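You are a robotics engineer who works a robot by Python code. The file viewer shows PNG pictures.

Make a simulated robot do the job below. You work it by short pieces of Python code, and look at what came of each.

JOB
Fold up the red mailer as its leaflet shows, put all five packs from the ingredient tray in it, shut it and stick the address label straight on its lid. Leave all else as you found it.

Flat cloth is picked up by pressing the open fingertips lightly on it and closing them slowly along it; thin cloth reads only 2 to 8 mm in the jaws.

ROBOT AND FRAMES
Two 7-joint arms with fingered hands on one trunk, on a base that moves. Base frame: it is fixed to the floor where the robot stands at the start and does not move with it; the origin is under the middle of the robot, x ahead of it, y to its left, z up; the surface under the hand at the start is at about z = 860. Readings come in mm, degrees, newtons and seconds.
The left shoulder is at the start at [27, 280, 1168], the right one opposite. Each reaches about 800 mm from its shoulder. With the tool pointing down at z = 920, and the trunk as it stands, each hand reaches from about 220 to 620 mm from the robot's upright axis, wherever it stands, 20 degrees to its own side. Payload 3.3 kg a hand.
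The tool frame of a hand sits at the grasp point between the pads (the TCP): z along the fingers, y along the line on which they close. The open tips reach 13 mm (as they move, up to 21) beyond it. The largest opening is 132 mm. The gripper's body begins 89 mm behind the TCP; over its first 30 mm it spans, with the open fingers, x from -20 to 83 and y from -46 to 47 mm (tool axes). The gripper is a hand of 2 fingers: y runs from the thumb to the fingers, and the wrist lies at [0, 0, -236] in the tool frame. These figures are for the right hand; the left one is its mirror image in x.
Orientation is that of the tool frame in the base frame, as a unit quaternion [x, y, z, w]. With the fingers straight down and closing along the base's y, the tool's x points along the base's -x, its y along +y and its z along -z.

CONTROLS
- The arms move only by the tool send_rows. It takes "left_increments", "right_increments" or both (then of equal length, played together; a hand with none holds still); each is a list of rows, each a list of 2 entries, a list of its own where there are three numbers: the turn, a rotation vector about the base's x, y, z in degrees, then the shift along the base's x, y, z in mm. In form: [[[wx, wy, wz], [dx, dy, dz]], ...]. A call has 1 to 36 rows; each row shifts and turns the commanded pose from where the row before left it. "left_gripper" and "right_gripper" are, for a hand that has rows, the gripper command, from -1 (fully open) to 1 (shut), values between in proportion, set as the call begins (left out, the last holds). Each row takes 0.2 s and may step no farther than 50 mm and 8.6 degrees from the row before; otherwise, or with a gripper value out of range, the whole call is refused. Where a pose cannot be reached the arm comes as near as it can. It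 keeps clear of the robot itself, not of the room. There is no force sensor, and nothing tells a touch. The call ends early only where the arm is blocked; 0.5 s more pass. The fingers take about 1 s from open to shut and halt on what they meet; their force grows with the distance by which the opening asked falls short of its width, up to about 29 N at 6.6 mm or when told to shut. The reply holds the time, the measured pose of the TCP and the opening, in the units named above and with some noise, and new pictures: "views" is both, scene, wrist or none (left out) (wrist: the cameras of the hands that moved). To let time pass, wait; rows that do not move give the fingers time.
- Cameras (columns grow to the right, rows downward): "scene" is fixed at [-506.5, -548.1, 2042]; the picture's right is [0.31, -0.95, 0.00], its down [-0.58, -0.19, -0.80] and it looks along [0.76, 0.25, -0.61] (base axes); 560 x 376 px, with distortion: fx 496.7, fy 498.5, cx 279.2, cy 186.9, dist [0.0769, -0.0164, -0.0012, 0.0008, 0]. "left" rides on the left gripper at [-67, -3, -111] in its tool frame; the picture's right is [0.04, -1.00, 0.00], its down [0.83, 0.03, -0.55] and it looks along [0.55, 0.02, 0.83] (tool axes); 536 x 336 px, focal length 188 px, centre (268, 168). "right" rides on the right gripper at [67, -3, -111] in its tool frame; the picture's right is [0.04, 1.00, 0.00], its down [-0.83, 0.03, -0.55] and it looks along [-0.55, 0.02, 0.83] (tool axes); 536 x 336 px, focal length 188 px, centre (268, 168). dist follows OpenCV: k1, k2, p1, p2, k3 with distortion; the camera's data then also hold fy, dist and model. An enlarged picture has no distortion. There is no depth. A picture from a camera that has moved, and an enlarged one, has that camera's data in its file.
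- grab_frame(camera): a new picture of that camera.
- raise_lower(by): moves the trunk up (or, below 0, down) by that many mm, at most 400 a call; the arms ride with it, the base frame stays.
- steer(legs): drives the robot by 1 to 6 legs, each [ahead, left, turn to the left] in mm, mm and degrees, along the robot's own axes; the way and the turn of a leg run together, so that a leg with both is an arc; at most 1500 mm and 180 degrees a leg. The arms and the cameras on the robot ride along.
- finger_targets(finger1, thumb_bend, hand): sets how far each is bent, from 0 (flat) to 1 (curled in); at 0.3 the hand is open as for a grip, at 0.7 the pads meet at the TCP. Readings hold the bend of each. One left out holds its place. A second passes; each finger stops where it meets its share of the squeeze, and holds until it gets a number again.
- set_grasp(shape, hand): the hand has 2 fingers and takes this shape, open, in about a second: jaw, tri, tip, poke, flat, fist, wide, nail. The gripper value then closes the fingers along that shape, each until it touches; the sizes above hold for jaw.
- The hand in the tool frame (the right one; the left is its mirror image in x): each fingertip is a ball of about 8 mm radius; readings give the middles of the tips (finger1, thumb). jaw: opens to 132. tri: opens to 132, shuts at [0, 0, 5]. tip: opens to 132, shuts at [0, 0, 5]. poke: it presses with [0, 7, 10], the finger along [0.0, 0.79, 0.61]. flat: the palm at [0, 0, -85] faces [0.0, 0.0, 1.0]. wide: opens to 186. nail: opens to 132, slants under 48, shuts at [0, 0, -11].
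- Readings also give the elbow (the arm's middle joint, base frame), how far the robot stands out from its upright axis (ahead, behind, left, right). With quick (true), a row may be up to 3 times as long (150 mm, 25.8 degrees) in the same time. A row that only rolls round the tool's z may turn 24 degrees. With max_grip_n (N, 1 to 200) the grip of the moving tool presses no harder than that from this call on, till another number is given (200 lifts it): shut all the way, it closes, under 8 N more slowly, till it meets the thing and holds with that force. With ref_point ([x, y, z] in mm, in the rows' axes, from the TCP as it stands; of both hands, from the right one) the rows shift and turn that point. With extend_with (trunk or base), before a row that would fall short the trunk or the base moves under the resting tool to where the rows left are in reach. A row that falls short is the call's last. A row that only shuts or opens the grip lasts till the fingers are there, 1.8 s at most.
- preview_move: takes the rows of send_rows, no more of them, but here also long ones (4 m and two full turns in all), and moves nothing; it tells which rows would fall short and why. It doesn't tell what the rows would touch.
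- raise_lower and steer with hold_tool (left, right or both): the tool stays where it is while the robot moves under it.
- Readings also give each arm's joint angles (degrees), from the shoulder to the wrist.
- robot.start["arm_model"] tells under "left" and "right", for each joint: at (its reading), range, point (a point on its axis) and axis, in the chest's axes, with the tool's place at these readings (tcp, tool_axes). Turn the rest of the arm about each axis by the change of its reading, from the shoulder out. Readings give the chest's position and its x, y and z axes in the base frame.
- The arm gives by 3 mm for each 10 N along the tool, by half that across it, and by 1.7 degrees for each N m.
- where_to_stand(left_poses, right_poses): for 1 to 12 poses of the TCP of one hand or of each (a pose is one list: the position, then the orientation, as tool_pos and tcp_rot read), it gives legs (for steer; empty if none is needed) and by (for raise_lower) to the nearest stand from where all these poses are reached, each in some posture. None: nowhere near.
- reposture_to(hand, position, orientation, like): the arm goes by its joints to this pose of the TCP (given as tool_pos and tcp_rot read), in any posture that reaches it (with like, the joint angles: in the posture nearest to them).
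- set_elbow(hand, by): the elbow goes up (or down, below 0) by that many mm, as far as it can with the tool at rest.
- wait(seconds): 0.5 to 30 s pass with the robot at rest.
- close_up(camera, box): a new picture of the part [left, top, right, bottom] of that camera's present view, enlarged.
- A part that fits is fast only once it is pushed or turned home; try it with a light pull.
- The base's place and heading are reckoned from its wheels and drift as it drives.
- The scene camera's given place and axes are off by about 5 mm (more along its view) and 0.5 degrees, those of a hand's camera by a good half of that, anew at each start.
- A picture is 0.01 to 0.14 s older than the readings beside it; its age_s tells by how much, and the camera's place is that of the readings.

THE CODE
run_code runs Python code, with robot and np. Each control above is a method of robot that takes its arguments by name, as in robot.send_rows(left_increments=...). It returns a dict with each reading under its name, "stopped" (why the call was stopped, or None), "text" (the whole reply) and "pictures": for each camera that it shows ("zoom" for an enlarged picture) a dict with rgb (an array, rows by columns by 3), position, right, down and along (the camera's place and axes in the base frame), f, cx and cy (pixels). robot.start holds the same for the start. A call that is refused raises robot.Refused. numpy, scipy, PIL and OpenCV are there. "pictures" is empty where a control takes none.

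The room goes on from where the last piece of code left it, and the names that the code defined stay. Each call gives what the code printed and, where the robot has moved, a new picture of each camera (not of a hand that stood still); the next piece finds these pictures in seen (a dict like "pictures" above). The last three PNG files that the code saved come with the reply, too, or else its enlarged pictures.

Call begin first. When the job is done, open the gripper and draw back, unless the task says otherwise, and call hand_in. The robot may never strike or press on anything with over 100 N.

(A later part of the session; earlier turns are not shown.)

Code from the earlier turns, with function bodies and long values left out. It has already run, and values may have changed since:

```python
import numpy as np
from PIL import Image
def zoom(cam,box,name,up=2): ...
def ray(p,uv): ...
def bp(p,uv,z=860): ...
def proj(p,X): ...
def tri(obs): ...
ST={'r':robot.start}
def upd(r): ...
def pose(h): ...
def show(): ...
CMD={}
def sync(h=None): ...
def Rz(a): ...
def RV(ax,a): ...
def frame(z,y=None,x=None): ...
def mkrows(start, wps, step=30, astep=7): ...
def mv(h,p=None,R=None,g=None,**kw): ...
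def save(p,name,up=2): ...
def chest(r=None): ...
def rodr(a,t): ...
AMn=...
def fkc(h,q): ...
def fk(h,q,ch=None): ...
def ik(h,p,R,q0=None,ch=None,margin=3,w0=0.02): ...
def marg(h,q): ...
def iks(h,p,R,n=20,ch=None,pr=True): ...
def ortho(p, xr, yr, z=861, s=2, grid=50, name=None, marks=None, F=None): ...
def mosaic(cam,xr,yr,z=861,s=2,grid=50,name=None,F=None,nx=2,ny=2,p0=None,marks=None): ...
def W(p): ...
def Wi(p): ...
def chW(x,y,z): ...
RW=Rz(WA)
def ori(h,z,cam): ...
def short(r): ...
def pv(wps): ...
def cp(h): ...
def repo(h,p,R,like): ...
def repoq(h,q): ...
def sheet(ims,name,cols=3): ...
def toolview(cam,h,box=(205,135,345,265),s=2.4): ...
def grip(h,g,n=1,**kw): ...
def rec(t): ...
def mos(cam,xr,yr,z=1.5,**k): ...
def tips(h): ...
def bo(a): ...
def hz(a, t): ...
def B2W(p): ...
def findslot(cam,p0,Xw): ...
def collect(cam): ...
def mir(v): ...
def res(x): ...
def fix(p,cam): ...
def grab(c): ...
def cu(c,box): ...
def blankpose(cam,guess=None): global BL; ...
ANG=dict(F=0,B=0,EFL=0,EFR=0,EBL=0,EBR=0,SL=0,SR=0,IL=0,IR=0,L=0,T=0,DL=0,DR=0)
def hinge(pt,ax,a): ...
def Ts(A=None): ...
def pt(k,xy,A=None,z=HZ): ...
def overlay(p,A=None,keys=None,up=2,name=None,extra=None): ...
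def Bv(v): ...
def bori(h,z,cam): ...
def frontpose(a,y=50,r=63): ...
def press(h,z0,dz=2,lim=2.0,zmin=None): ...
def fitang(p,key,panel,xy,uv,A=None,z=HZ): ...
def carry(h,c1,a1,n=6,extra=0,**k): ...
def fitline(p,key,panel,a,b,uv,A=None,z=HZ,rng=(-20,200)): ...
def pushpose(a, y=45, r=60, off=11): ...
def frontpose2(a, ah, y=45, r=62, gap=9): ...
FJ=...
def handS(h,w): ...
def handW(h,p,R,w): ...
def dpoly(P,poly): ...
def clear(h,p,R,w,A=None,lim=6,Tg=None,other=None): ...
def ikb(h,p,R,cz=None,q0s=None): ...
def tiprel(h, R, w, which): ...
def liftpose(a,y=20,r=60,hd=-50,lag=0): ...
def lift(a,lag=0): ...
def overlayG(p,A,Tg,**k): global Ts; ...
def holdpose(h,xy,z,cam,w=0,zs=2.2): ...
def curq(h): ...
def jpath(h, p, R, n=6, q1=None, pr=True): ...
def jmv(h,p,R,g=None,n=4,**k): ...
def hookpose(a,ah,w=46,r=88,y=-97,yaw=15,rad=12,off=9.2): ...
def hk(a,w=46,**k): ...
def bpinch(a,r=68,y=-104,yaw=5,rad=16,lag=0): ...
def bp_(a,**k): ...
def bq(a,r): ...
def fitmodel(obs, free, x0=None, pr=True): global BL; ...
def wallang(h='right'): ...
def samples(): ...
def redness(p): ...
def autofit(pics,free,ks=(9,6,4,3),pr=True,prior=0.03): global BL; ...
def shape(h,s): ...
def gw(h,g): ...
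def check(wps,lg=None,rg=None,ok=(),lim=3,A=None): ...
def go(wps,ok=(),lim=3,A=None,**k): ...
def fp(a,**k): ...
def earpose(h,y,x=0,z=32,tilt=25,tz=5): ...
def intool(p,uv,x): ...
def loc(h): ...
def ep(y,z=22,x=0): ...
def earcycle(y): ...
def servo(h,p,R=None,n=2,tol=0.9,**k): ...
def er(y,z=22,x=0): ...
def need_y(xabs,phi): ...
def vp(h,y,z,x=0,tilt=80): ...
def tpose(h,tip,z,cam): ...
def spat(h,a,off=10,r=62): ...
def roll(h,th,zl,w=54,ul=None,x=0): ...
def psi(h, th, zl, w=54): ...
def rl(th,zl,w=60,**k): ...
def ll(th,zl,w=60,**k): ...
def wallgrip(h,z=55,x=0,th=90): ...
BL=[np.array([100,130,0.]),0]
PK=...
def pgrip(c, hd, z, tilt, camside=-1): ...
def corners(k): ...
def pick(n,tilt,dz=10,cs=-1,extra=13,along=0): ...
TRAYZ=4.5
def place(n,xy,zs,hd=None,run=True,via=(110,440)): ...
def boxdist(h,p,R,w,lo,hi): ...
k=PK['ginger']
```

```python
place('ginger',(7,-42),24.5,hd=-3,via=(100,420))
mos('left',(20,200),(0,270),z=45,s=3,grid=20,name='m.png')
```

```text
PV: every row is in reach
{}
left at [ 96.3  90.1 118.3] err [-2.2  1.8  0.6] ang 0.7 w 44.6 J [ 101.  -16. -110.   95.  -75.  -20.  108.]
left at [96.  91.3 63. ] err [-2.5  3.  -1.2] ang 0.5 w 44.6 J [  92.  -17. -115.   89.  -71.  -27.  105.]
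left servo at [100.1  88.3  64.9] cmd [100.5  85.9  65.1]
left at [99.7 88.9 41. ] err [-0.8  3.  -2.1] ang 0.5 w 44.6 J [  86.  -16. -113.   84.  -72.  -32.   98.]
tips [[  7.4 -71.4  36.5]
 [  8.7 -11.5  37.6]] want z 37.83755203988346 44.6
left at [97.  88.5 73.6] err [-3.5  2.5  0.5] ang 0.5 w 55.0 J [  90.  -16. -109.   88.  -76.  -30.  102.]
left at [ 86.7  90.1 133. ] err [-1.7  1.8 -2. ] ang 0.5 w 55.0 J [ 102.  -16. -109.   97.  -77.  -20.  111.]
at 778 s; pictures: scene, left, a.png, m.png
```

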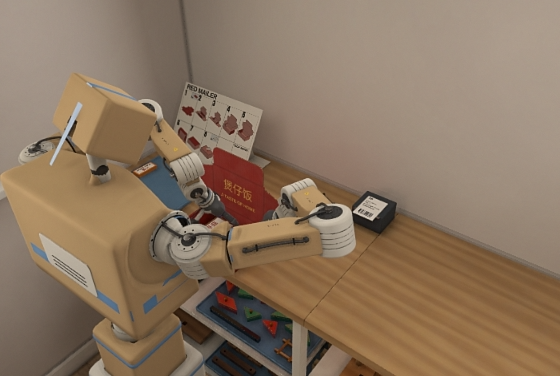

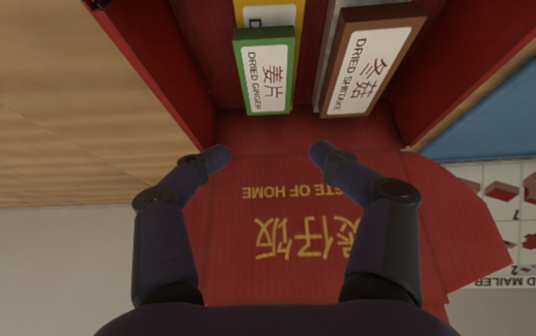

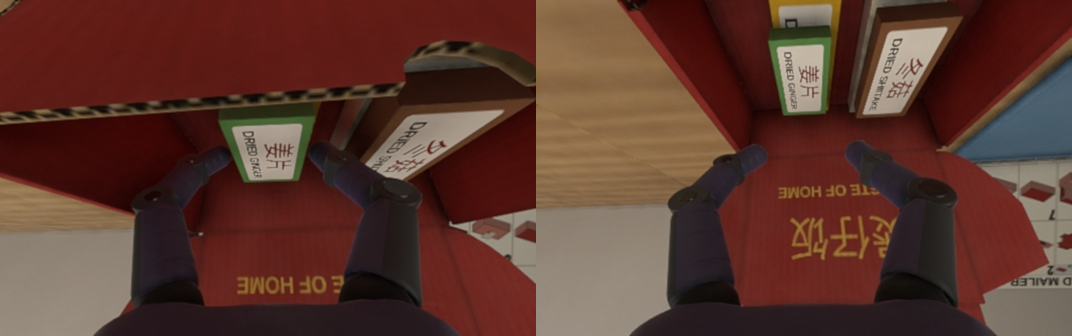

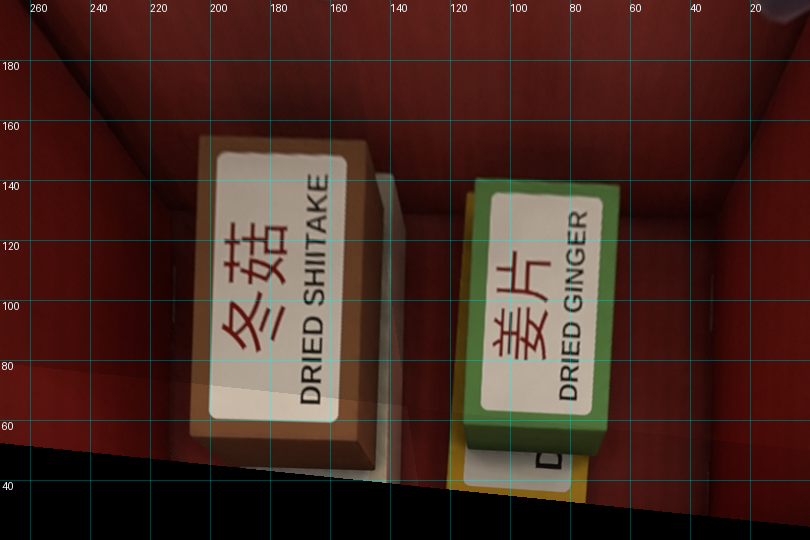

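```python
go([{'left':([75,250,150],CMD['left'][1])},{'left':([110,500,150],CMD['left'][1])}],step=30)
k=PK['sugar']
pp,R=pgrip(np.array(k['c'])+[0,-6],k['hd'],24,32,-1)
w=jpath('left',pp+[0,0,60],R,n=3);pv(w+[{'left':(pp,R)}]);print(check(w+[{'left':(pp,R)}],lim=10))
go(w,lg=1-2*60/132)
servo('left',pp+[0,0,35],R,n=1)
print(tips('left'))
mos('left',(150,300),(600,730),z=22.7,s=5,grid=10,name='m.png')
mos('left',(150,300),(600,730),z=13,s=5,grid=10,name='m2.png')
```

```text
left at [105.1 501.5 147.7] err [-4.9  1.5 -2.3] ang 0.4 w 55.1 J [ 114.   74. -120.  125.  -58.  -20.   42.]
jpath left [  84.   65. -102.   66.  -41.    4.    2.] e 0.0
PV: every row is in reach
{}
left at [213.6 661.   86.5] err [-2.1 -0.8 -1.7] ang 0.6 w 60.0 J [  98.   65. -125.   70.  -31.    8.   10.]
left at [214.7 663.9  61.3] err [-1.   2.2 -1.9] ang 0.7 w 60.0 J [  93.   63. -125.   67.  -27.    9.   10.]
left servo at [214.7 660.   63.6] cmd [216.4 660.   64.8]
[[214.7 621.6  59.6]
 [219.2 697.2  58.5]]
at 785 s; pictures: scene, left, m.png, m2.png
```

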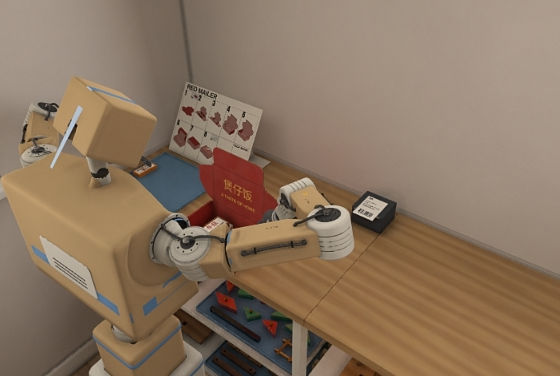

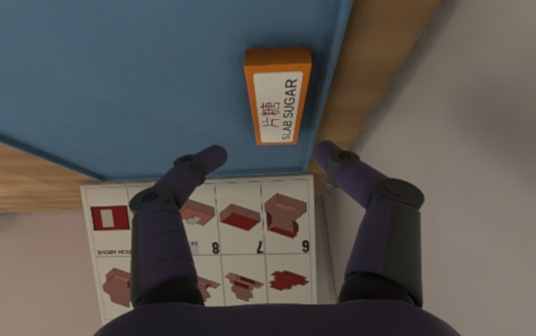

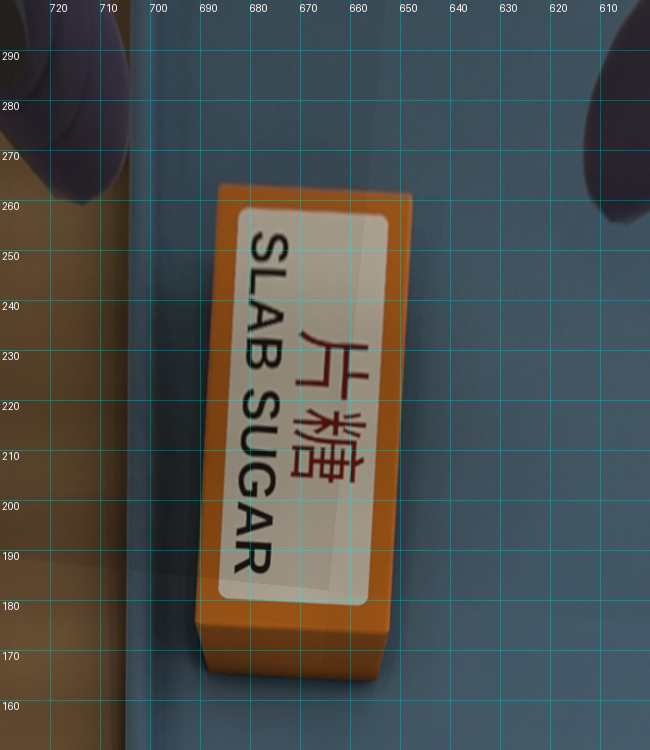

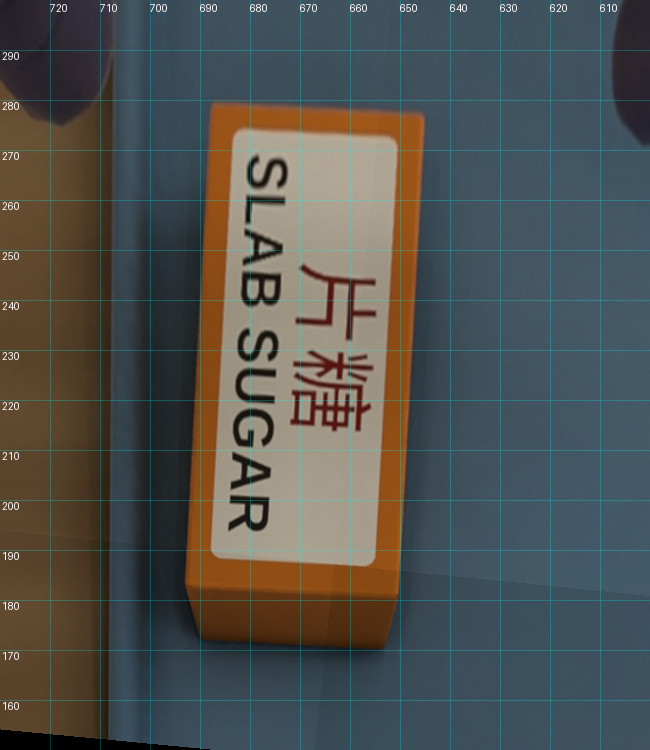

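```python
grip('left',1-2*52/132,n=3)
t=tips('left');print(t)
d=np.array([218.3-t[:,0].mean(),701.5-t[:,1].max(),38-t[:,2].mean()]);mv('left',cp('left')+d,step=8,lim=0)
t=tips('left');print(t)
d=np.array([0,np.clip(701.5-t[:,1].max(),-3,3),22.0-t[:,2].min()]);mv('left',cp('left')+d,step=5,lim=0)
print(tips('left'));a=Image.fromarray(grab('left')['rgb'])
mv('left',cp('left')+[0,-9,0],step=3,lim=0);t=tips('left');print(t)
mv('left',cp('left')+[0,0,17.5-t[:,2].mean()],step=3,lim=0);print(tips('left'))
sheet([a,grab('left')],'a.png',2)
```

```text
[[215.8 626.2  60.4]
 [218.8 694.5  59.4]]
left at [215.5 667.2  40.9] err [-1.9  0.2 -2. ] ang 0.8 w 52.1 J [  88.   61. -124.   62.  -23.   11.   11.]
[[216.6 633.1  37.7]
 [219.9 701.4  36.6]]
left at [217.4 669.   27.9] err [-0.   2.  -0.4] ang 0.3 w 52.2 J [  85.   60. -123.   60.  -21.   11.   11.]
[[218.8 635.   24.5]
 [221.5 703.3  23.8]]
left at [215.1 659.8  27.7] err [-2.4  1.8 -0.6] ang 0.6 w 52.9 J [  85.   60. -123.   63.  -22.    9.   12.]
[[216.3 625.7  24.4]
 [220.1 694.7  23.3]]
left at [215.7 659.1  20. ] err [-1.7  1.1 -2. ] ang 0.4 w 51.8 J [  84.   60. -123.   62.  -21.   10.   12.]
[[217.  625.   16.6]
 [219.  692.   16.1]]
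at 791 s; pictures: scene, left, a.png
```

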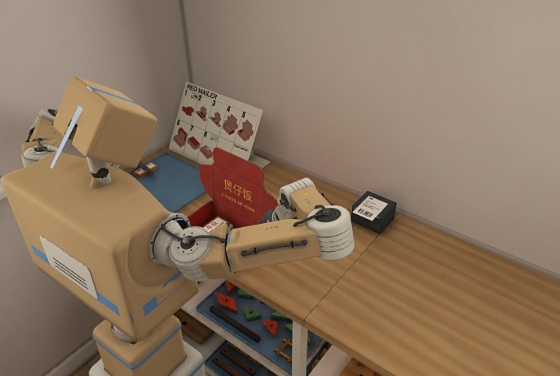

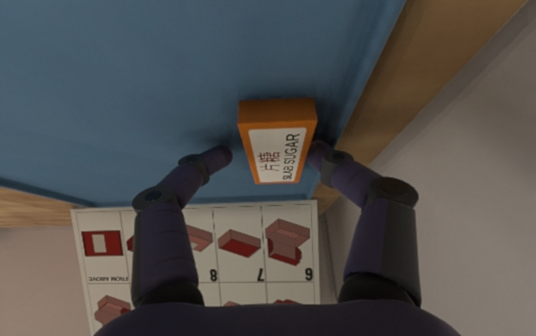

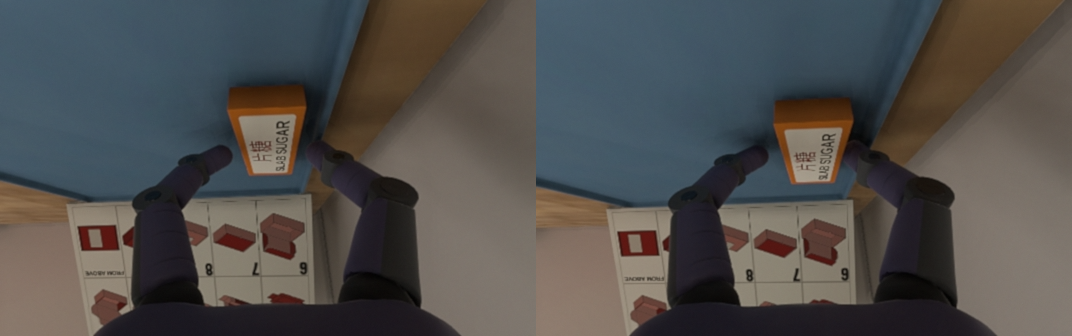

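```python
mv('left',cp('left')+[0,3,0],step=3,lim=0)
grip('left',1,n=3,max_grip_n=12);print('width',ST['r']['left_width'],tips('left'))
k=PK['sugar'];k.update(tilt=32,cs=-1,along=0,gz=tips('left')[:,2].mean())
mv('left',cp('left')+[0,0,30],step=8,lim=0);mv('left',cp('left')+[-20,-30,90],step=20);print('width',ST['r']['left_width'])
place('sugar',(5,-41),44.3,hd=-2.6,run=False,via=(100,420))
```

```text
left at [215.7 662.9  22.4] err [-1.8  1.9  0.4] ang 0.6 w 51.1 J [  84.   60. -123.   61.  -21.   10.   12.]
width 37.2 [[215.8 635.2  17.4]
 [218.7 687.   17.3]]
left at [217.3 662.9  52. ] err [-0.1  1.9  0. ] ang 0.6 w 37.2 J [  90.   62. -123.   65.  -26.    9.   10.]
left at [196.5 633.2 143.5] err [-0.9  2.2  1.5] ang 0.6 w 37.2 J [ 107.   71. -120.   84.  -45.    1.   12.]
width 37.2
PV: every row is in reach
{}
at 796 s; pictures: scene, left
```

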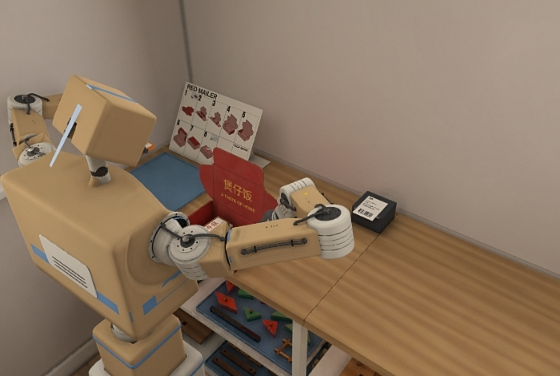

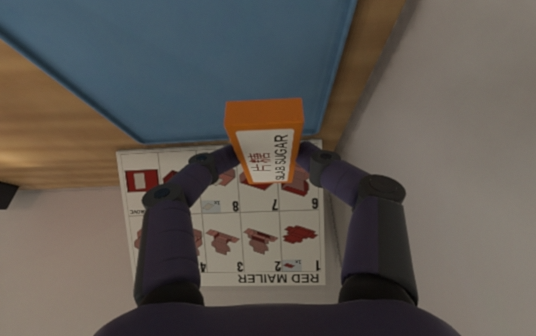

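```python
place('sugar',(6,-42),44.3,hd=-2.6,via=(100,420))
mos('left',(20,200),(0,270),z=62,s=3,grid=20,name='m.png')
pr=grab('right');save(pr,'r.png') if False else Image.fromarray(pr['rgb']).resize((1072,672)).save('r.png')
```

```text
PV: every row is in reach
{}
left at [ 94.   89.7 116.4] err [-3.3  1.4 -1.2] ang 0.6 w 37.1 J [  97.  -16. -107.   94.  -80.  -26.  109.]
left at [92.8 90.5 80.9] err [-4.5  2.2 -3. ] ang 0.5 w 37.1 J [  94.  -17. -112.   92.  -76.  -28.  108.]
left at [97.6 90.  86.4] err [-3.3  3.4  0.1] ang 0.5 w 37.1 J [  94.  -17. -111.   91.  -76.  -28.  107.]
left servo at [97.6 90.  86.4] cmd [100.9  86.6  86.3]
left at [98.1 89.5 65.1] err [-2.8  2.9  0.8] ang 0.5 w 37.1 J [  91.  -17. -114.   89.  -74.  -30.  105.]
tips [[  5.  -67.6  61.7]
 [  6.7 -15.7  61.7]] want z 57.678884436459484 37.1
left at [97.4 90.1 94. ] err [-3.5  3.5 -0.3] ang 0.6 w 46.6 J [  95.  -16. -110.   92.  -78.  -28.  107.]
left at [ 87.3  92.  134.1] err [-0.   3.7 -0.9] ang 0.5 w 46.6 J [ 102.  -16. -106.   99.  -81.  -22.  113.]
at 809 s; pictures: scene, left, a.png, m.png, r.png
```

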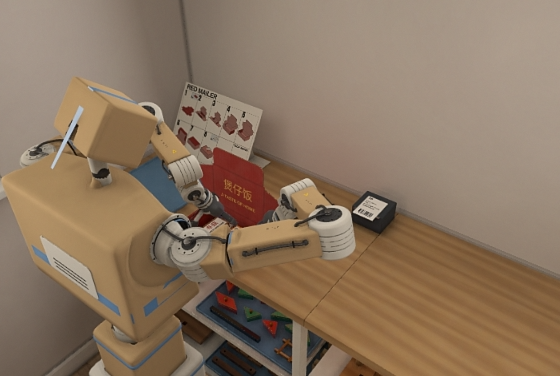

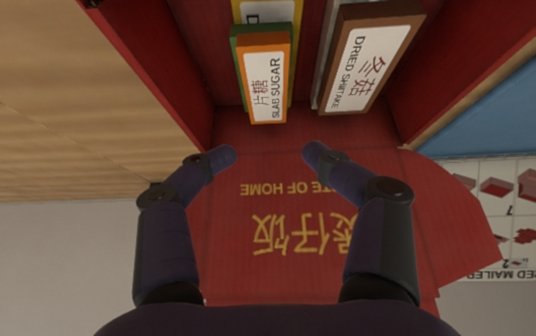

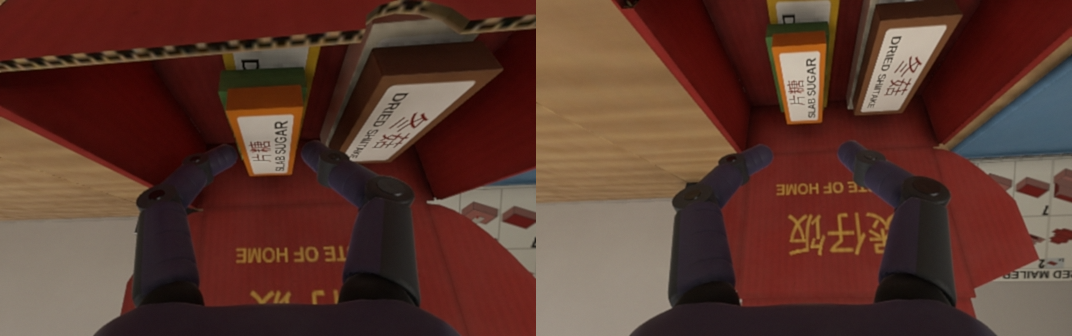

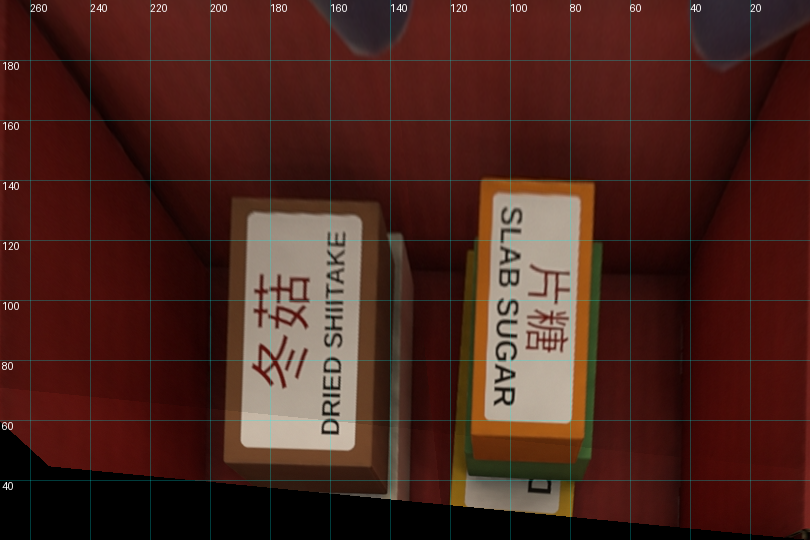

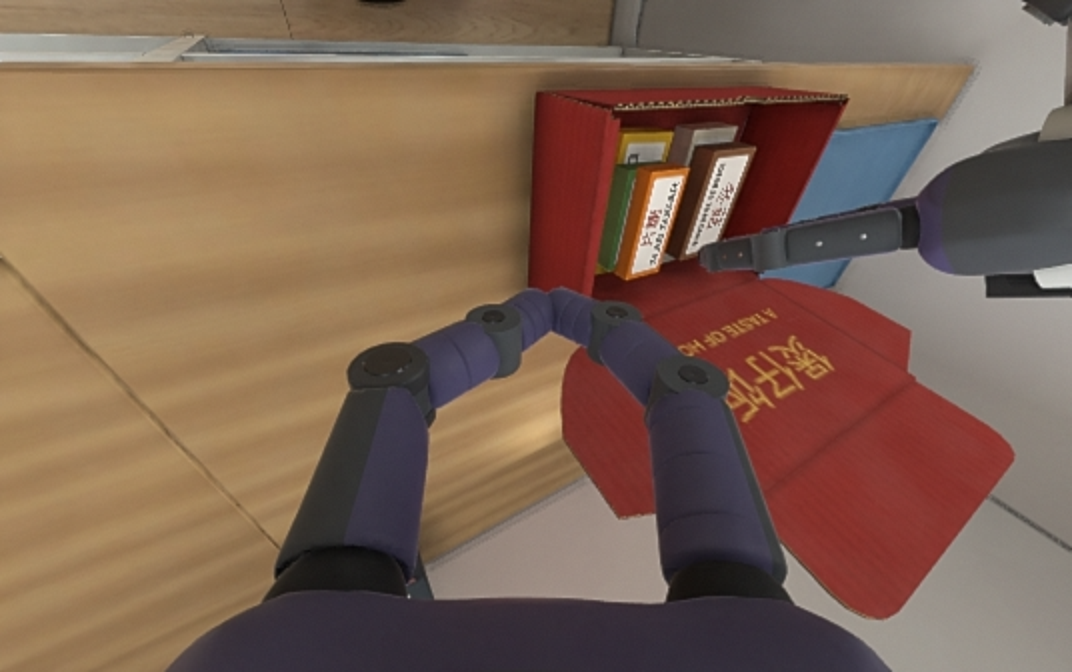

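```python
print(AMn['left']['rng'].tolist(),AMn['right']['rng'].tolist());print(FJ)
def pv_(k,v,A=None): return Bv(Ts(A)[k][:3,:3]@np.array(v,float))
def flappose(h,th,lead=0,lam=20,r=54,xb=266,up=0,A=None):
    s=1 if h=='left' else -1;k='DL' if s>0 else 'DR';A0={**(A or {}),k:th};A1={**(A or {}),k:th+lead}
    c=pt(k,(xb,s*(113+r)),A0);l=np.radians(lam)
    d=pv_(k,[-np.cos(l),-s*np.sin(l),0],A1);cam=pv_(k,[0,s,0],A1)
    return c-(5+up)*d,ori(h,d,cam)
print(Wi(chest()[0]))
for cz in (423,500):
  for lam in (10,25):
    for h in('right','left'):
        print(cz,lam,h,[ (th,ikb(h,*flappose(h,th,lam=lam),cz=cz)) for th in (0,70,135)])
def clamp(h,tilt,y=105,z=45,x=1.5,back=0):
    s=1 if h=='left' else -1;d=Bv([0,-s*np.cos(np.radians(tilt)),-np.sin(np.radians(tilt))])
    return B2W([x,s*y,z])-d*back,ori(h,d,[0,0,1])
for cz in (423,500):
    for tilt in (20,35,50):
        print(cz,tilt,[ikb(h,*clamp(h,tilt),cz=cz) for h in('left','right')])
```

```text
[[-66.0, 170.0], [-23.0, 147.0], [-147.0, 147.0], [2.0, 144.0], [-84.0, 84.0], [-115.0, 115.0], [-172.0, 172.0]] [[-66.0, 170.0], [-23.0, 147.0], [-147.0, 147.0], [2.0, 144.0], [-84.0, 84.0], [-115.0, 115.0], [-172.0, 172.0]]
{132: [(61, -45), (71, -12), (74, 5), (-60, -45), (-74, -12), (-74, 5)], 66: [(58, -43), (53, -9), (41, 5), (-60, -45), (-49, -12), (-41, 5)], 33: [(50, -41), (39, -7), (24.5, 5), (-53, -42), (-35, -11), (-24.5, 5)], 0: [(38, -38), (24, -5), (8, 5), (-39, -38), (-17, -10), (-8, 5)], 186: [(69, -57), (91, -30), (101, -14), (-69, -57), (-91, -30), (-101, -14)]}
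[-298.7  101.1  423.8]
423 10 right [(0, ('m14', [109, 2, -124, 51, -69, 45, -37])), (70, None), (135, None)]
423 10 left [(0, ('m10', [108, 6, -127, 46, -73, 47, -50])), (70, ('m12', [126, 10, -134, 93, -47, 29, 62])), (135, None)]
423 25 right [(0, ('m26', [109, 18, -121, 65, -53, 44, -29])), (70, ('m27', [120, 14, -117, 107, -56, 2, 75])), (135, None)]
423 25 left [(0, ('m9', [113, 19, -138, 64, -37, 55, -27])), (70, ('m27', [120, 24, -120, 110, -54, 2, 64])), (135, ('m3', [115, -15, -119, 68, -81, 18, 121]))]
500 10 right [(0, ('m3', [103, -18, 144, 47, 68, 35, 62])), (70, ('m21', [105, 6, -117, 83, -62, 13, 60])), (135, None)]
500 10 left [(0, ('m4', [97, -10, 133, 33, 80, 31, 67])), (70, ('m3', [93, 18, -95, 82, -81, 0, 43])), (135, ('m3', [99, -9, -111, 55, -81, 14, 106]))]
500 25 right [(0, ('m30', [97, 17, -116, 60, -53, 37, -35])), (70, None), (135, None)]
500 25 left [(0, ('m18', [94, 18, -112, 46, -66, 40, -55])), (70, ('m23', [101, 27, -110, 107, -60, -12, 57])), (135, None)]
423 20 [('m3', [46, 27, -44, 41, -81, 29, 81]), ('m3', [34, 20, -22, 55, -81, 9, 88])]
423 35 [('m4', [42, 30, -36, 66, -79, 8, 101]), ('m38', [53, 37, -73, 83, -45, 17, 127])]
423 50 [('m26', [63, 39, -77, 85, -58, 11, 129]), ('m21', [57, 31, -67, 87, -62, -1, 133])]
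500 20 [('m38', [52, 27, -104, 41, -7, 63, 130]), ('m44', [47, 24, -83, 47, -32, 48, 111])]
500 35 [('m50', [57, 33, -93, 61, -33, 37, 118]), ('m14', [37, 19, -38, 53, -69, 3, 90])]
500 50 [('m3', [39, -19, 70, 57, -81, -109, 35]), ('m41', [59, 28, -89, 75, -42, 8, 130])]
at 809 s; pictures: none, as the robot has not moved
```

```python
def chz(cz,dy=0):
    ch=chest();return (ch[0]+RW.apply([0,dy,cz-Wi(ch[0])[2]]),ch[1])
seed={'right':np.array([120,14,-117,107,-56,2,75.]),'left':np.array([120,24,-120,110,-54,2,64.])}
for h in('right','left'):
  k='DL' if h=='left' else 'DR'
  for cz in (423,480):
   for lam,lead in ((0,0),(10,0),(20,0),(10,-15),(20,-15),(20,-30)):
    p,R=flappose(h,135,lead,lam,A={'B':89});q,e=ik(h,W(p),R,seed[h],chz(cz),margin=4,w0=0.005)
    c={a:b for a,b in clear(h,p,R,2,{k:135,'B':89},lim=10).items() if not a.startswith(k)}
    print(h,cz,lam,lead,np.round(q),'e%.1f'%e,c if cz==423 else '')
```

```text
right 423 0 0 [ 112.  -13. -118.   55.  -75.   37.  114.] e0.0 {'L:f1': 2.3, 'L:f2': 0.6, 'T:f1': 1.0, 'T:f2': 1.3, 'T:palm': -4.4}
right 423 10 0 [ 113.  -17. -117.   58.  -78.   28.  119.] e0.0 {'L:f1': 8.2, 'L:f2': 5.9, 'T:f1': 7.5, 'T:f2': 6.5, 'T:palm': 9.7}
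right 423 20 0 [ 115.  -19. -116.   67.  -80.   19.  127.] e10.1 {}
right 423 10 -15 [ 114.  -13. -115.   66.  -75.   25.  109.] e0.0 {}
right 423 20 -15 [ 115.  -16. -115.   73.  -77.   15.  118.] e0.0 {}
right 423 20 -30 [ 117.  -10. -114.   83.  -71.   11.  108.] e0.0 {}
right 480 0 0 [ 103.  -13. -117.   54.  -73.   28.  114.] e0.0 
right 480 10 0 [ 105.  -17. -118.   58.  -75.   20.  121.] e0.0 
right 480 20 0 [ 105.  -19. -115.   64.  -80.   10.  127.] e10.0 
right 480 10 -15 [ 105.  -13. -115.   65.  -74.   16.  109.] e0.0 
right 480 20 -15 [ 107.  -17. -117.   72.  -74.    8.  119.] e0.0 
right 480 20 -30 [ 109.  -12. -117.   82.  -69.    4.  109.] e0.0 
left 423 0 0 [ 112.   -2. -115.   66.  -76.   30.  111.] e0.0 {'L:f1': 2.3, 'L:f2': 0.6, 'T:f1': 1.0, 'T:f2': 1.3, 'T:palm': -4.4}
left 423 10 0 [ 114.   -5. -114.   73.  -78.   22.  119.] e0.0 {'L:f1': 8.2, 'L:f2': 5.9, 'T:f1': 7.5, 'T:f2': 6.5, 'T:palm': 9.7}
left 423 20 0 [ 115.  -10. -115.   77.  -80.   15.  126.] e0.0 {}
left 423 10 -15 [ 115.   -2. -115.   79.  -73.   20.  107.] e0.0 {}
left 423 20 -15 [ 117.   -5. -115.   87.  -75.   10.  117.] e0.0 {}
left 423 20 -30 [ 118.    1. -115.   95.  -69.    7.  106.] e0.0 {}
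left 480 0 0 [ 104.   -1. -115.   66.  -73.   23.  111.] e0.0 
left 480 10 0 [ 106.   -5. -116.   72.  -74.   15.  120.] e0.0 
left 480 20 0 [ 107.  -10. -117.   76.  -77.    8.  128.] e0.0 
left 480 10 -15 [ 107.   -2. -116.   78.  -71.   13.  108.] e0.0 
left 480 20 -15 [ 109.   -5. -117.   86.  -72.    3.  118.] e0.0 
left 480 20 -30 [ 110.   -0. -118.   93.  -67.   -1.  106.] e0.0
at 809 s; pictures: none, as the robot has not moved
```

```python
def flappose(h,th,lead=0,lam=15,r=54,xb=266,up=0,A=None):
    s=1 if h=='left' else -1;k='DL' if s>0 else 'DR';A0={**(A or {}),k:th};A1={**(A or {}),k:th+lead};A2={**(A or {}),k:min(th+lead,90)}
    c=pt(k,(xb,s*(113+r)),A0);l=np.radians(lam)
    d=pv_(k,[-np.cos(l),-s*np.sin(l),0],A2);cam=pv_(k,[0,s,0],A1)
    return c-(5+up)*d,ori(h,d,cam)
LEAD=lambda th: np.interp(th,[0,4,60,90,135],[0,12,10,3,-14])
for th in (0,30,60,90,115,135,140):
    a=flappose('left',th,LEAD(th));b=flappose('right',th,LEAD(th));A={'DL':th,'DR':th}
    c={x:y for x,y in clear('left',*a,2,A,lim=12,other=('right',*b,2)).items() if not x.startswith('DL')}
    print(th,a[0],b[0],c,[ (np.round(q).tolist(),round(e,1)) for q,e in (ik('left',W(a[0]),a[1],seed['left'],margin=4,w0=.005),ik('right',W(b[0]),b[1],seed['right'],margin=4,w0=.005))])
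a=flappose('left',0,up=50);b=flappose('right',0,up=50)
w=[{'left':([60,200,200],CMD['left'][1]),'right':([70,-90,230],CMD['right'][1])},{'left':([90,310,250],CMD['left'][1])}]
go(w,lg=1-2*34/132,rg=1-2*34/132)
wl=jpath('left',*a,n=3);wr=jpath('right',*b,n=3);w=[{**x,**y} for x,y in zip(wl,wr)];pv(w);print(check(w,lim=10))
```

```text
0 [193.2 296.4 191.5] [185.5 -40.1 191.5] {} [([116.0, 11.0, -143.0, 63.0, -40.0, 55.0, -25.0], np.float64(0.0)), ([118.0, 6.0, -143.0, 67.0, -33.0, 52.0, -11.0], np.float64(0.0))]
30 [165.2 289.5 193.5] [157.9 -31.9 193.5] {} [([121.0, 21.0, -130.0, 88.0, -48.0, 28.0, 22.0], np.float64(0.0)), ([120.0, 14.0, -127.0, 88.0, -48.0, 26.0, 31.0], np.float64(0.0))]
60 [144.7 269.7 195. ] [138.3 -11.1 195. ] {} [([120.0, 19.0, -122.0, 97.0, -58.0, 17.0, 58.0], np.float64(0.0)), ([119.0, 10.0, -119.0, 94.0, -58.0, 17.0, 66.0], np.float64(0.0))]
90 [136.8 242.4 195.5] [131.6  16.5 195.5] {} [([119.0, 11.0, -117.0, 95.0, -65.0, 15.0, 85.0], np.float64(0.0)), ([118.0, 1.0, -115.0, 88.0, -66.0, 17.0, 91.0], np.float64(0.0))]
115 [141.3 219.5 195.2] [137.2  39.2 195.2] {} [([116.0, 7.0, -114.0, 90.0, -67.0, 15.0, 100.0], np.float64(0.0)), ([115.0, -3.0, -113.0, 81.0, -69.0, 17.0, 105.0], np.float64(0.0))]
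135 [151.7 203.9 194.4] [148.3  54.3 194.4] {} [([114.0, 4.0, -113.0, 83.0, -70.0, 15.0, 110.0], np.float64(0.0)), ([113.0, -7.0, -112.0, 73.0, -71.0, 18.0, 114.0], np.float64(0.0))]
140 [155.1 200.6 194.1] [151.8  57.4 194.1] {} [([114.0, 3.0, -112.0, 81.0, -70.0, 15.0, 114.0], np.float64(0.0)), ([113.0, -8.0, -112.0, 71.0, -72.0, 18.0, 117.0], np.float64(0.0))]
left at [ 87.2 313.8 250.3] err [-2.8  3.8  0.3] ang 0.5 w 33.2 J [ 133.   29. -116.  139.  -68.  -10.  104.]
right at [ 69.3 -88.1 228.9] err [-0.7  1.9 -1.1] ang 0.2 w 34.0 J [ 119.   54. -113.  120.  -50.   20.   76.]
jpath left [ 114.    7. -132.   44.  -72.   58.  -52.] e 0.0
jpath right [ 118.    8. -133.   59.  -56.   55.  -28.] e 0.0
PV: every row is in reach
{}
at 812 s; pictures: scene, right, left
```

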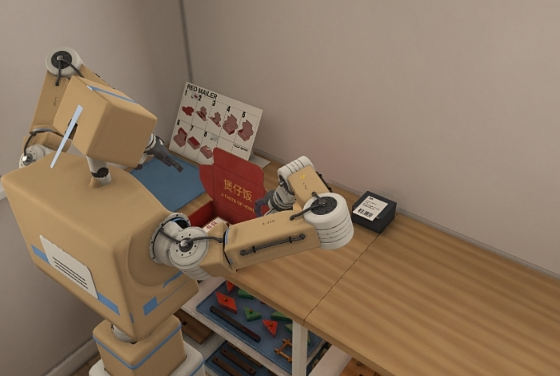

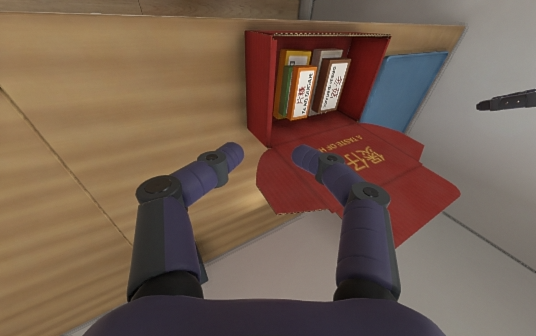

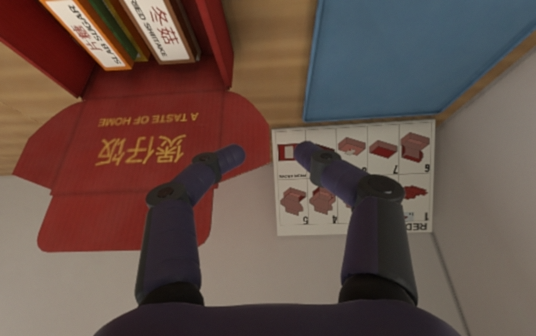

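```python
pl=grab('left');pr=grab('right')
autofit([pl,pr],['x','y','a','B','L','T','DL','DR']);print(BL)
overlay(pl,name='o1.png')
a=flappose('left',0,up=45);b=flappose('right',0,up=45)
wl=jpath('left',*a,n=3);wr=jpath('right',*b,n=3);w=[{**x,**y} for x,y in zip(wl,wr)];go(w,lim=8)
pl2=grab('left');pr2=grab('right')
overlay(pl2,name='o2.png');overlay(pr2,name='o3.png')
```

```text
x=94.1(0.4) y=130.2(0.3) a=-0.7(0.1) B=83.7(0.7) L=2.6(0.9) T=-0.3(1.2) DL=0.5(0.8) DR=2.3(0.7) n [187, 276] med 0.84
[array([ 94.1, 130.2,   0. ]), np.float64(-0.7284378583928464)]
jpath left [ 112.    9. -125.   45.  -77.   51.  -54.] e 0.0
jpath right [ 118.    8. -132.   59.  -55.   54.  -29.] e 0.0
left at [193.4 312.1 234.3] err [-1.5  3.2 -0.4] ang 0.5 w 33.2 J [ 119.   13. -133.   60.  -60.   55.  -39.]
right at [189.8 -47.4 234.2] err [-0.6  3.6 -0.5] ang 0.4 w 34.0 J [ 120.    8. -134.   64.  -50.   54.  -24.]
at 816 s; pictures: scene, right, left, o1.png, o2.png, o3.png
```

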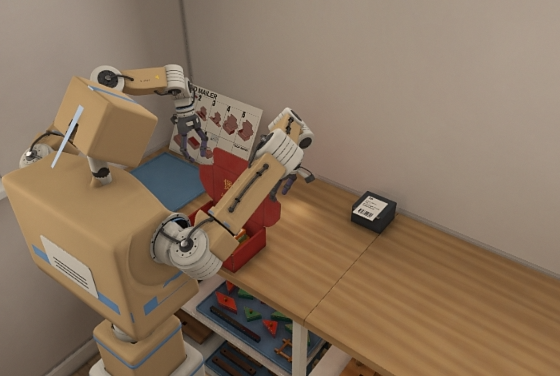

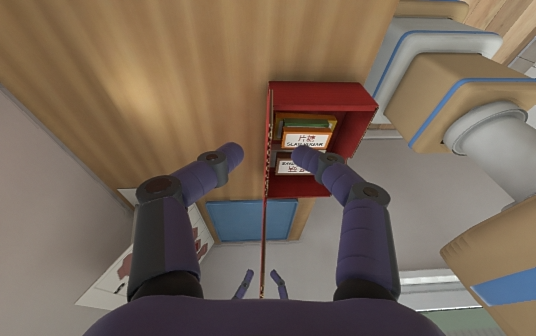

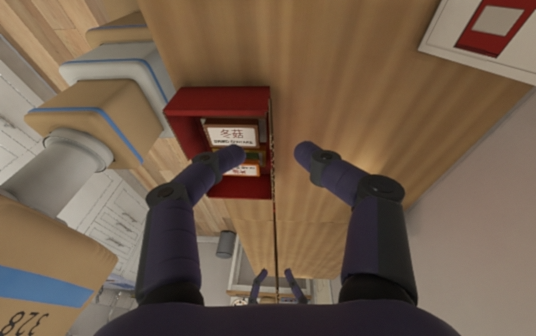

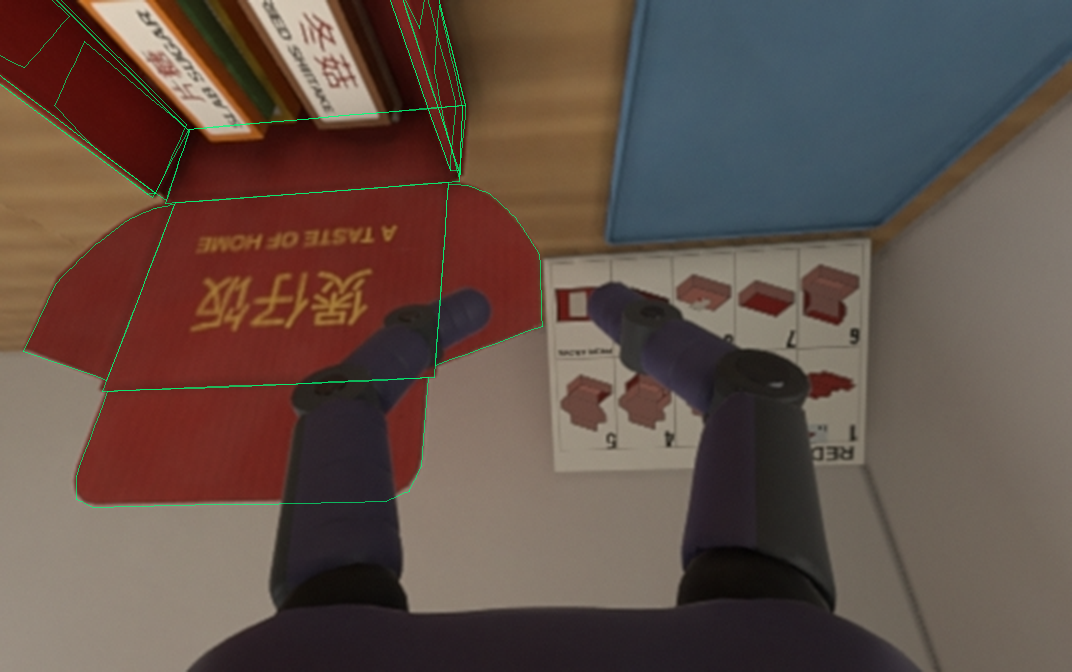

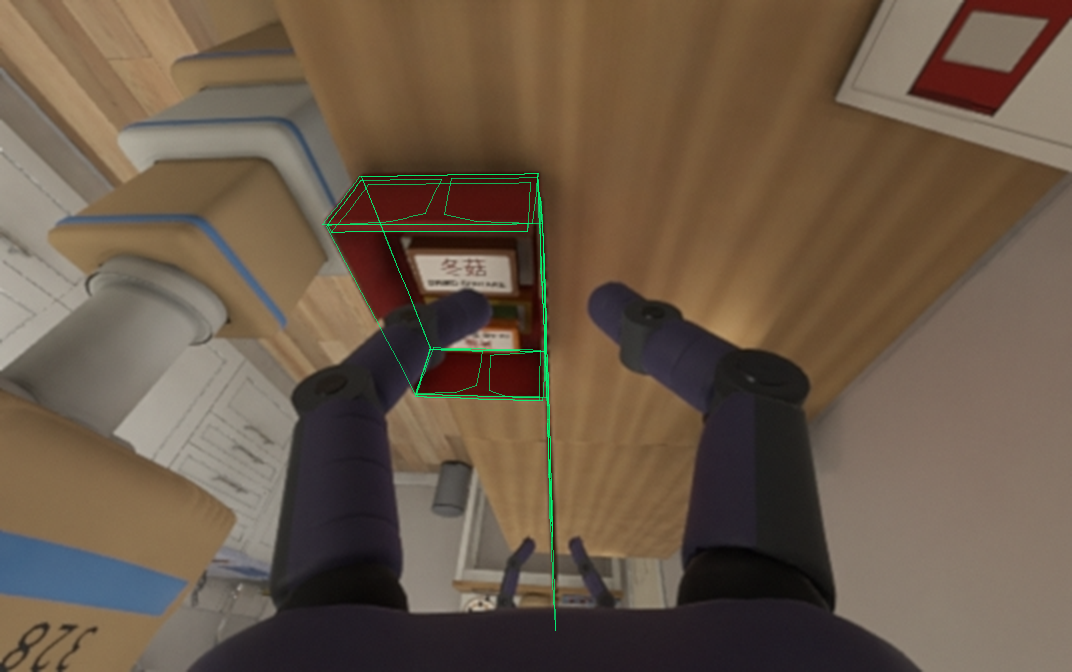

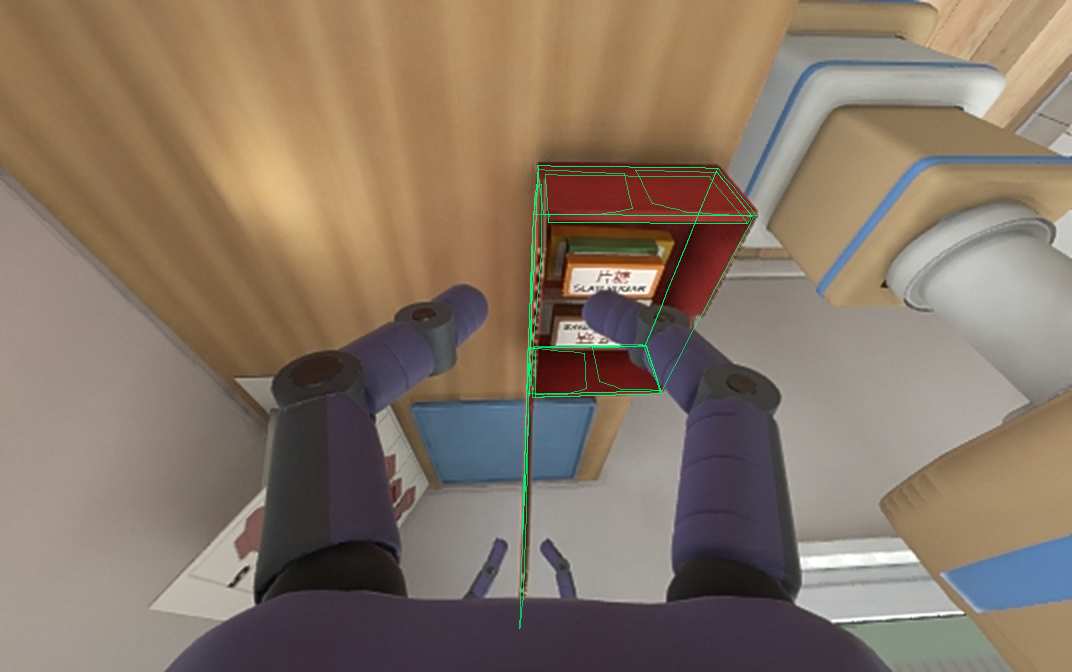

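```python
ANG.update(DL=0,DR=0,T=0)
OFF={'left':np.array([0,-2.,0]),'right':np.array([0,-2.,0])}
def fw(th,lead=None,**k):
    ld=LEAD(th) if lead is None else lead;w={'A':{'DL':th,'DR':th}}
    for h in('left','right'): p,R=flappose(h,th,ld,**k);w[h]=(p+OFF[h],R)
    return w
go([fw(0,0)],step=12,ok=('DL','DR'))
print(loc('left'),loc('right'))
upd(robot.send_rows(left_increments=[[[0,0,0],[0,0,0]]]*4,right_increments=[[[0,0,0],[0,0,0]]]*4,left_gripper=1,right_gripper=1,max_grip_n=18))
print(ST['r']['left_width'],ST['r']['right_width'],loc('left'),loc('right'))
s1=[Image.fromarray(grab(h)['rgb']) for h in('left','right')]
go([fw(t) for t in (4,10,17,24,31,38,45)],step=8,astep=5,ok=('DL','DR'))
pl=grab('left');pr=grab('right');A={'DL':45,'DR':45}
overlay(pl,A,name='o1.png');overlay(pr,A,name='o2.png');sheet(s1,'a.png',2)
```

```text
left at [191.4 299.4 189.8] err [-0.6  4.1 -1.5] ang 0.5 w 33.2 J [ 113.   14. -130.   62.  -58.   47.  -36.]
right at [186.8 -36.1 190.6] err [-1.   5.2 -0.7] ang 0.3 w 34.0 J [ 115.    9. -132.   66.  -49.   47.  -22.]
[[ 69.7 169.1 187.3]
 [119.3 168.8 182.5]] [[  69.4 -164.4  187.8]
 [ 119.9 -163.7  184. ]]
0.1 0.2 [[ 87.1 169.4 184.7]
 [100.7 168.9 185.3]] [[  87.  -163.5  185.6]
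 [ 100.3 -163.8  185.9]]
left at [149.4 284.1 193.1] err [-3.3  4.7 -0.7] ang 0.7 w 0.1 J [ 111.   27. -107.   95.  -69.   13.   35.]
right at [148.5 -22.  192.5] err [-0.2  2.4 -1.3] ang 0.3 w 0.2 J [ 114.   16. -111.   93.  -64.   15.   45.]
at 823 s; pictures: scene, right, left, o1.png, o2.png, a.png
```

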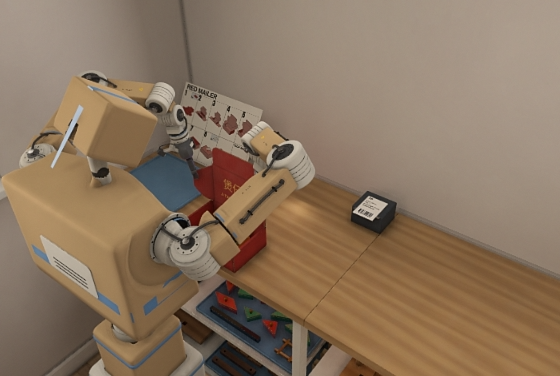

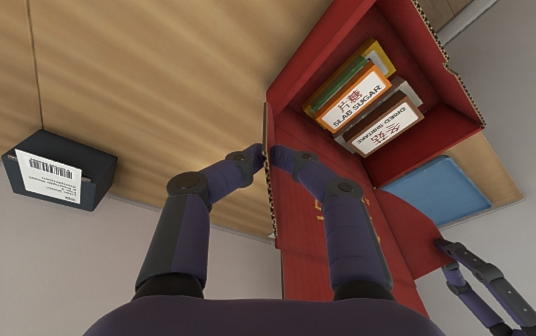

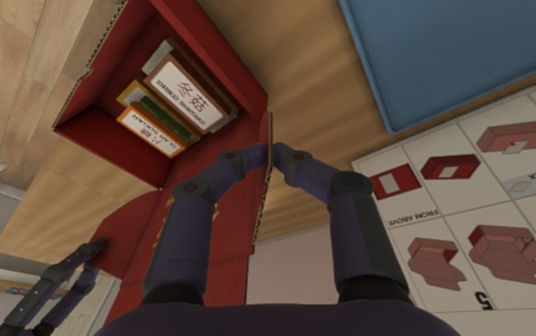

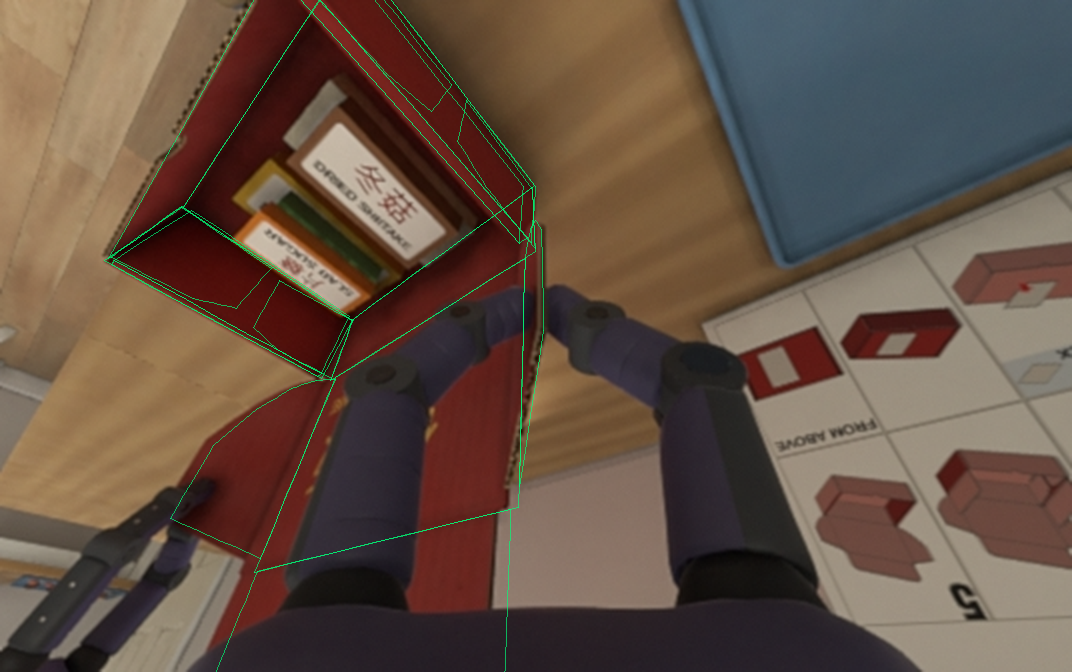

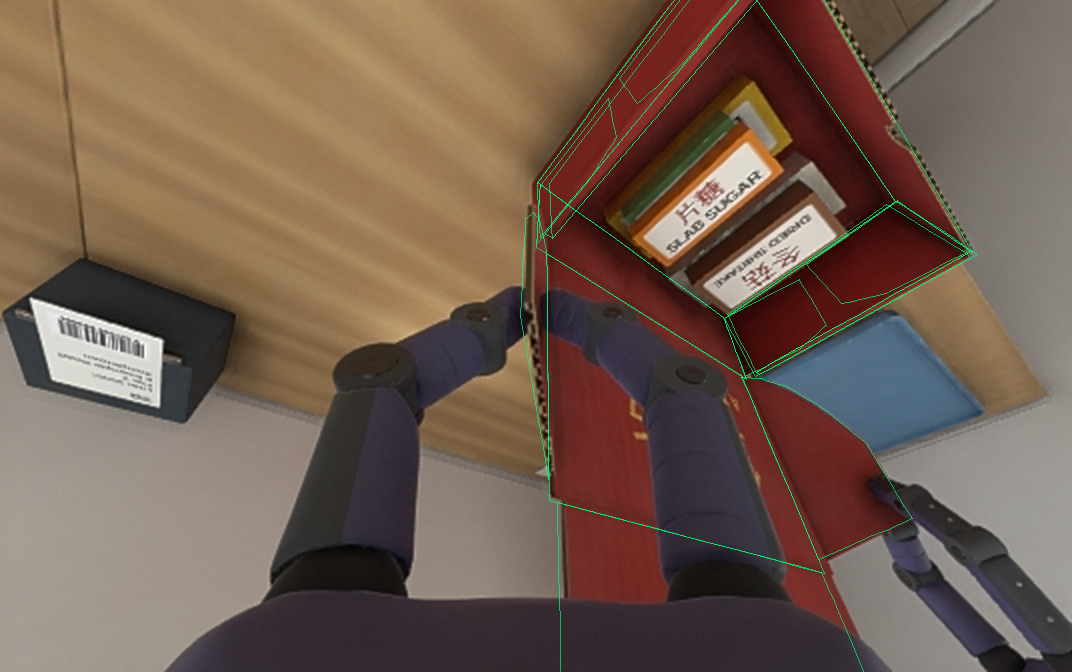

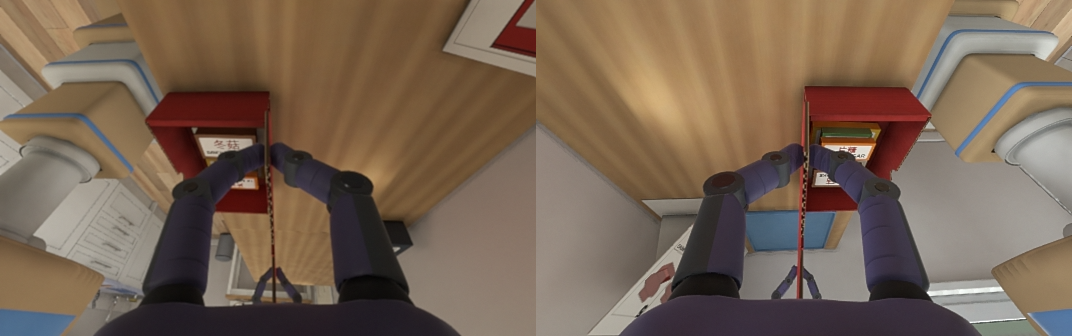

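```python
OFF={'left':np.array([2,-3.,0]),'right':np.array([1,-2.5,0.5])}
go([fw(t) for t in (52,59,66,73,80,88,95)],step=8,astep=5,ok=('DL','DR'))
pl=grab('left');pr=grab('right');A={'DL':95,'DR':95}
overlay(pl,A,name='o1.png');overlay(pr,A,name='o2.png');print(loc('left'),loc('right'))
```

```text
left at [135.2 238.5 194.5] err [-3.1  3.5 -0.4] ang 0.3 w 0.1 J [ 116.   12. -112.   96.  -69.   12.   89.]
right at [133.   22.1 194. ] err [-1.5  3.2 -1.4] ang 0.2 w 0.2 J [ 115.    2. -111.   88.  -70.   14.   94.]
[[ 41.1 101.  190.2]
 [ 40.  114.7 190.5]] [[  42.1 -100.6  188.9]
 [  40.5 -112.8  190.6]]
at 826 s; pictures: scene, right, left, o1.png, o2.png
```

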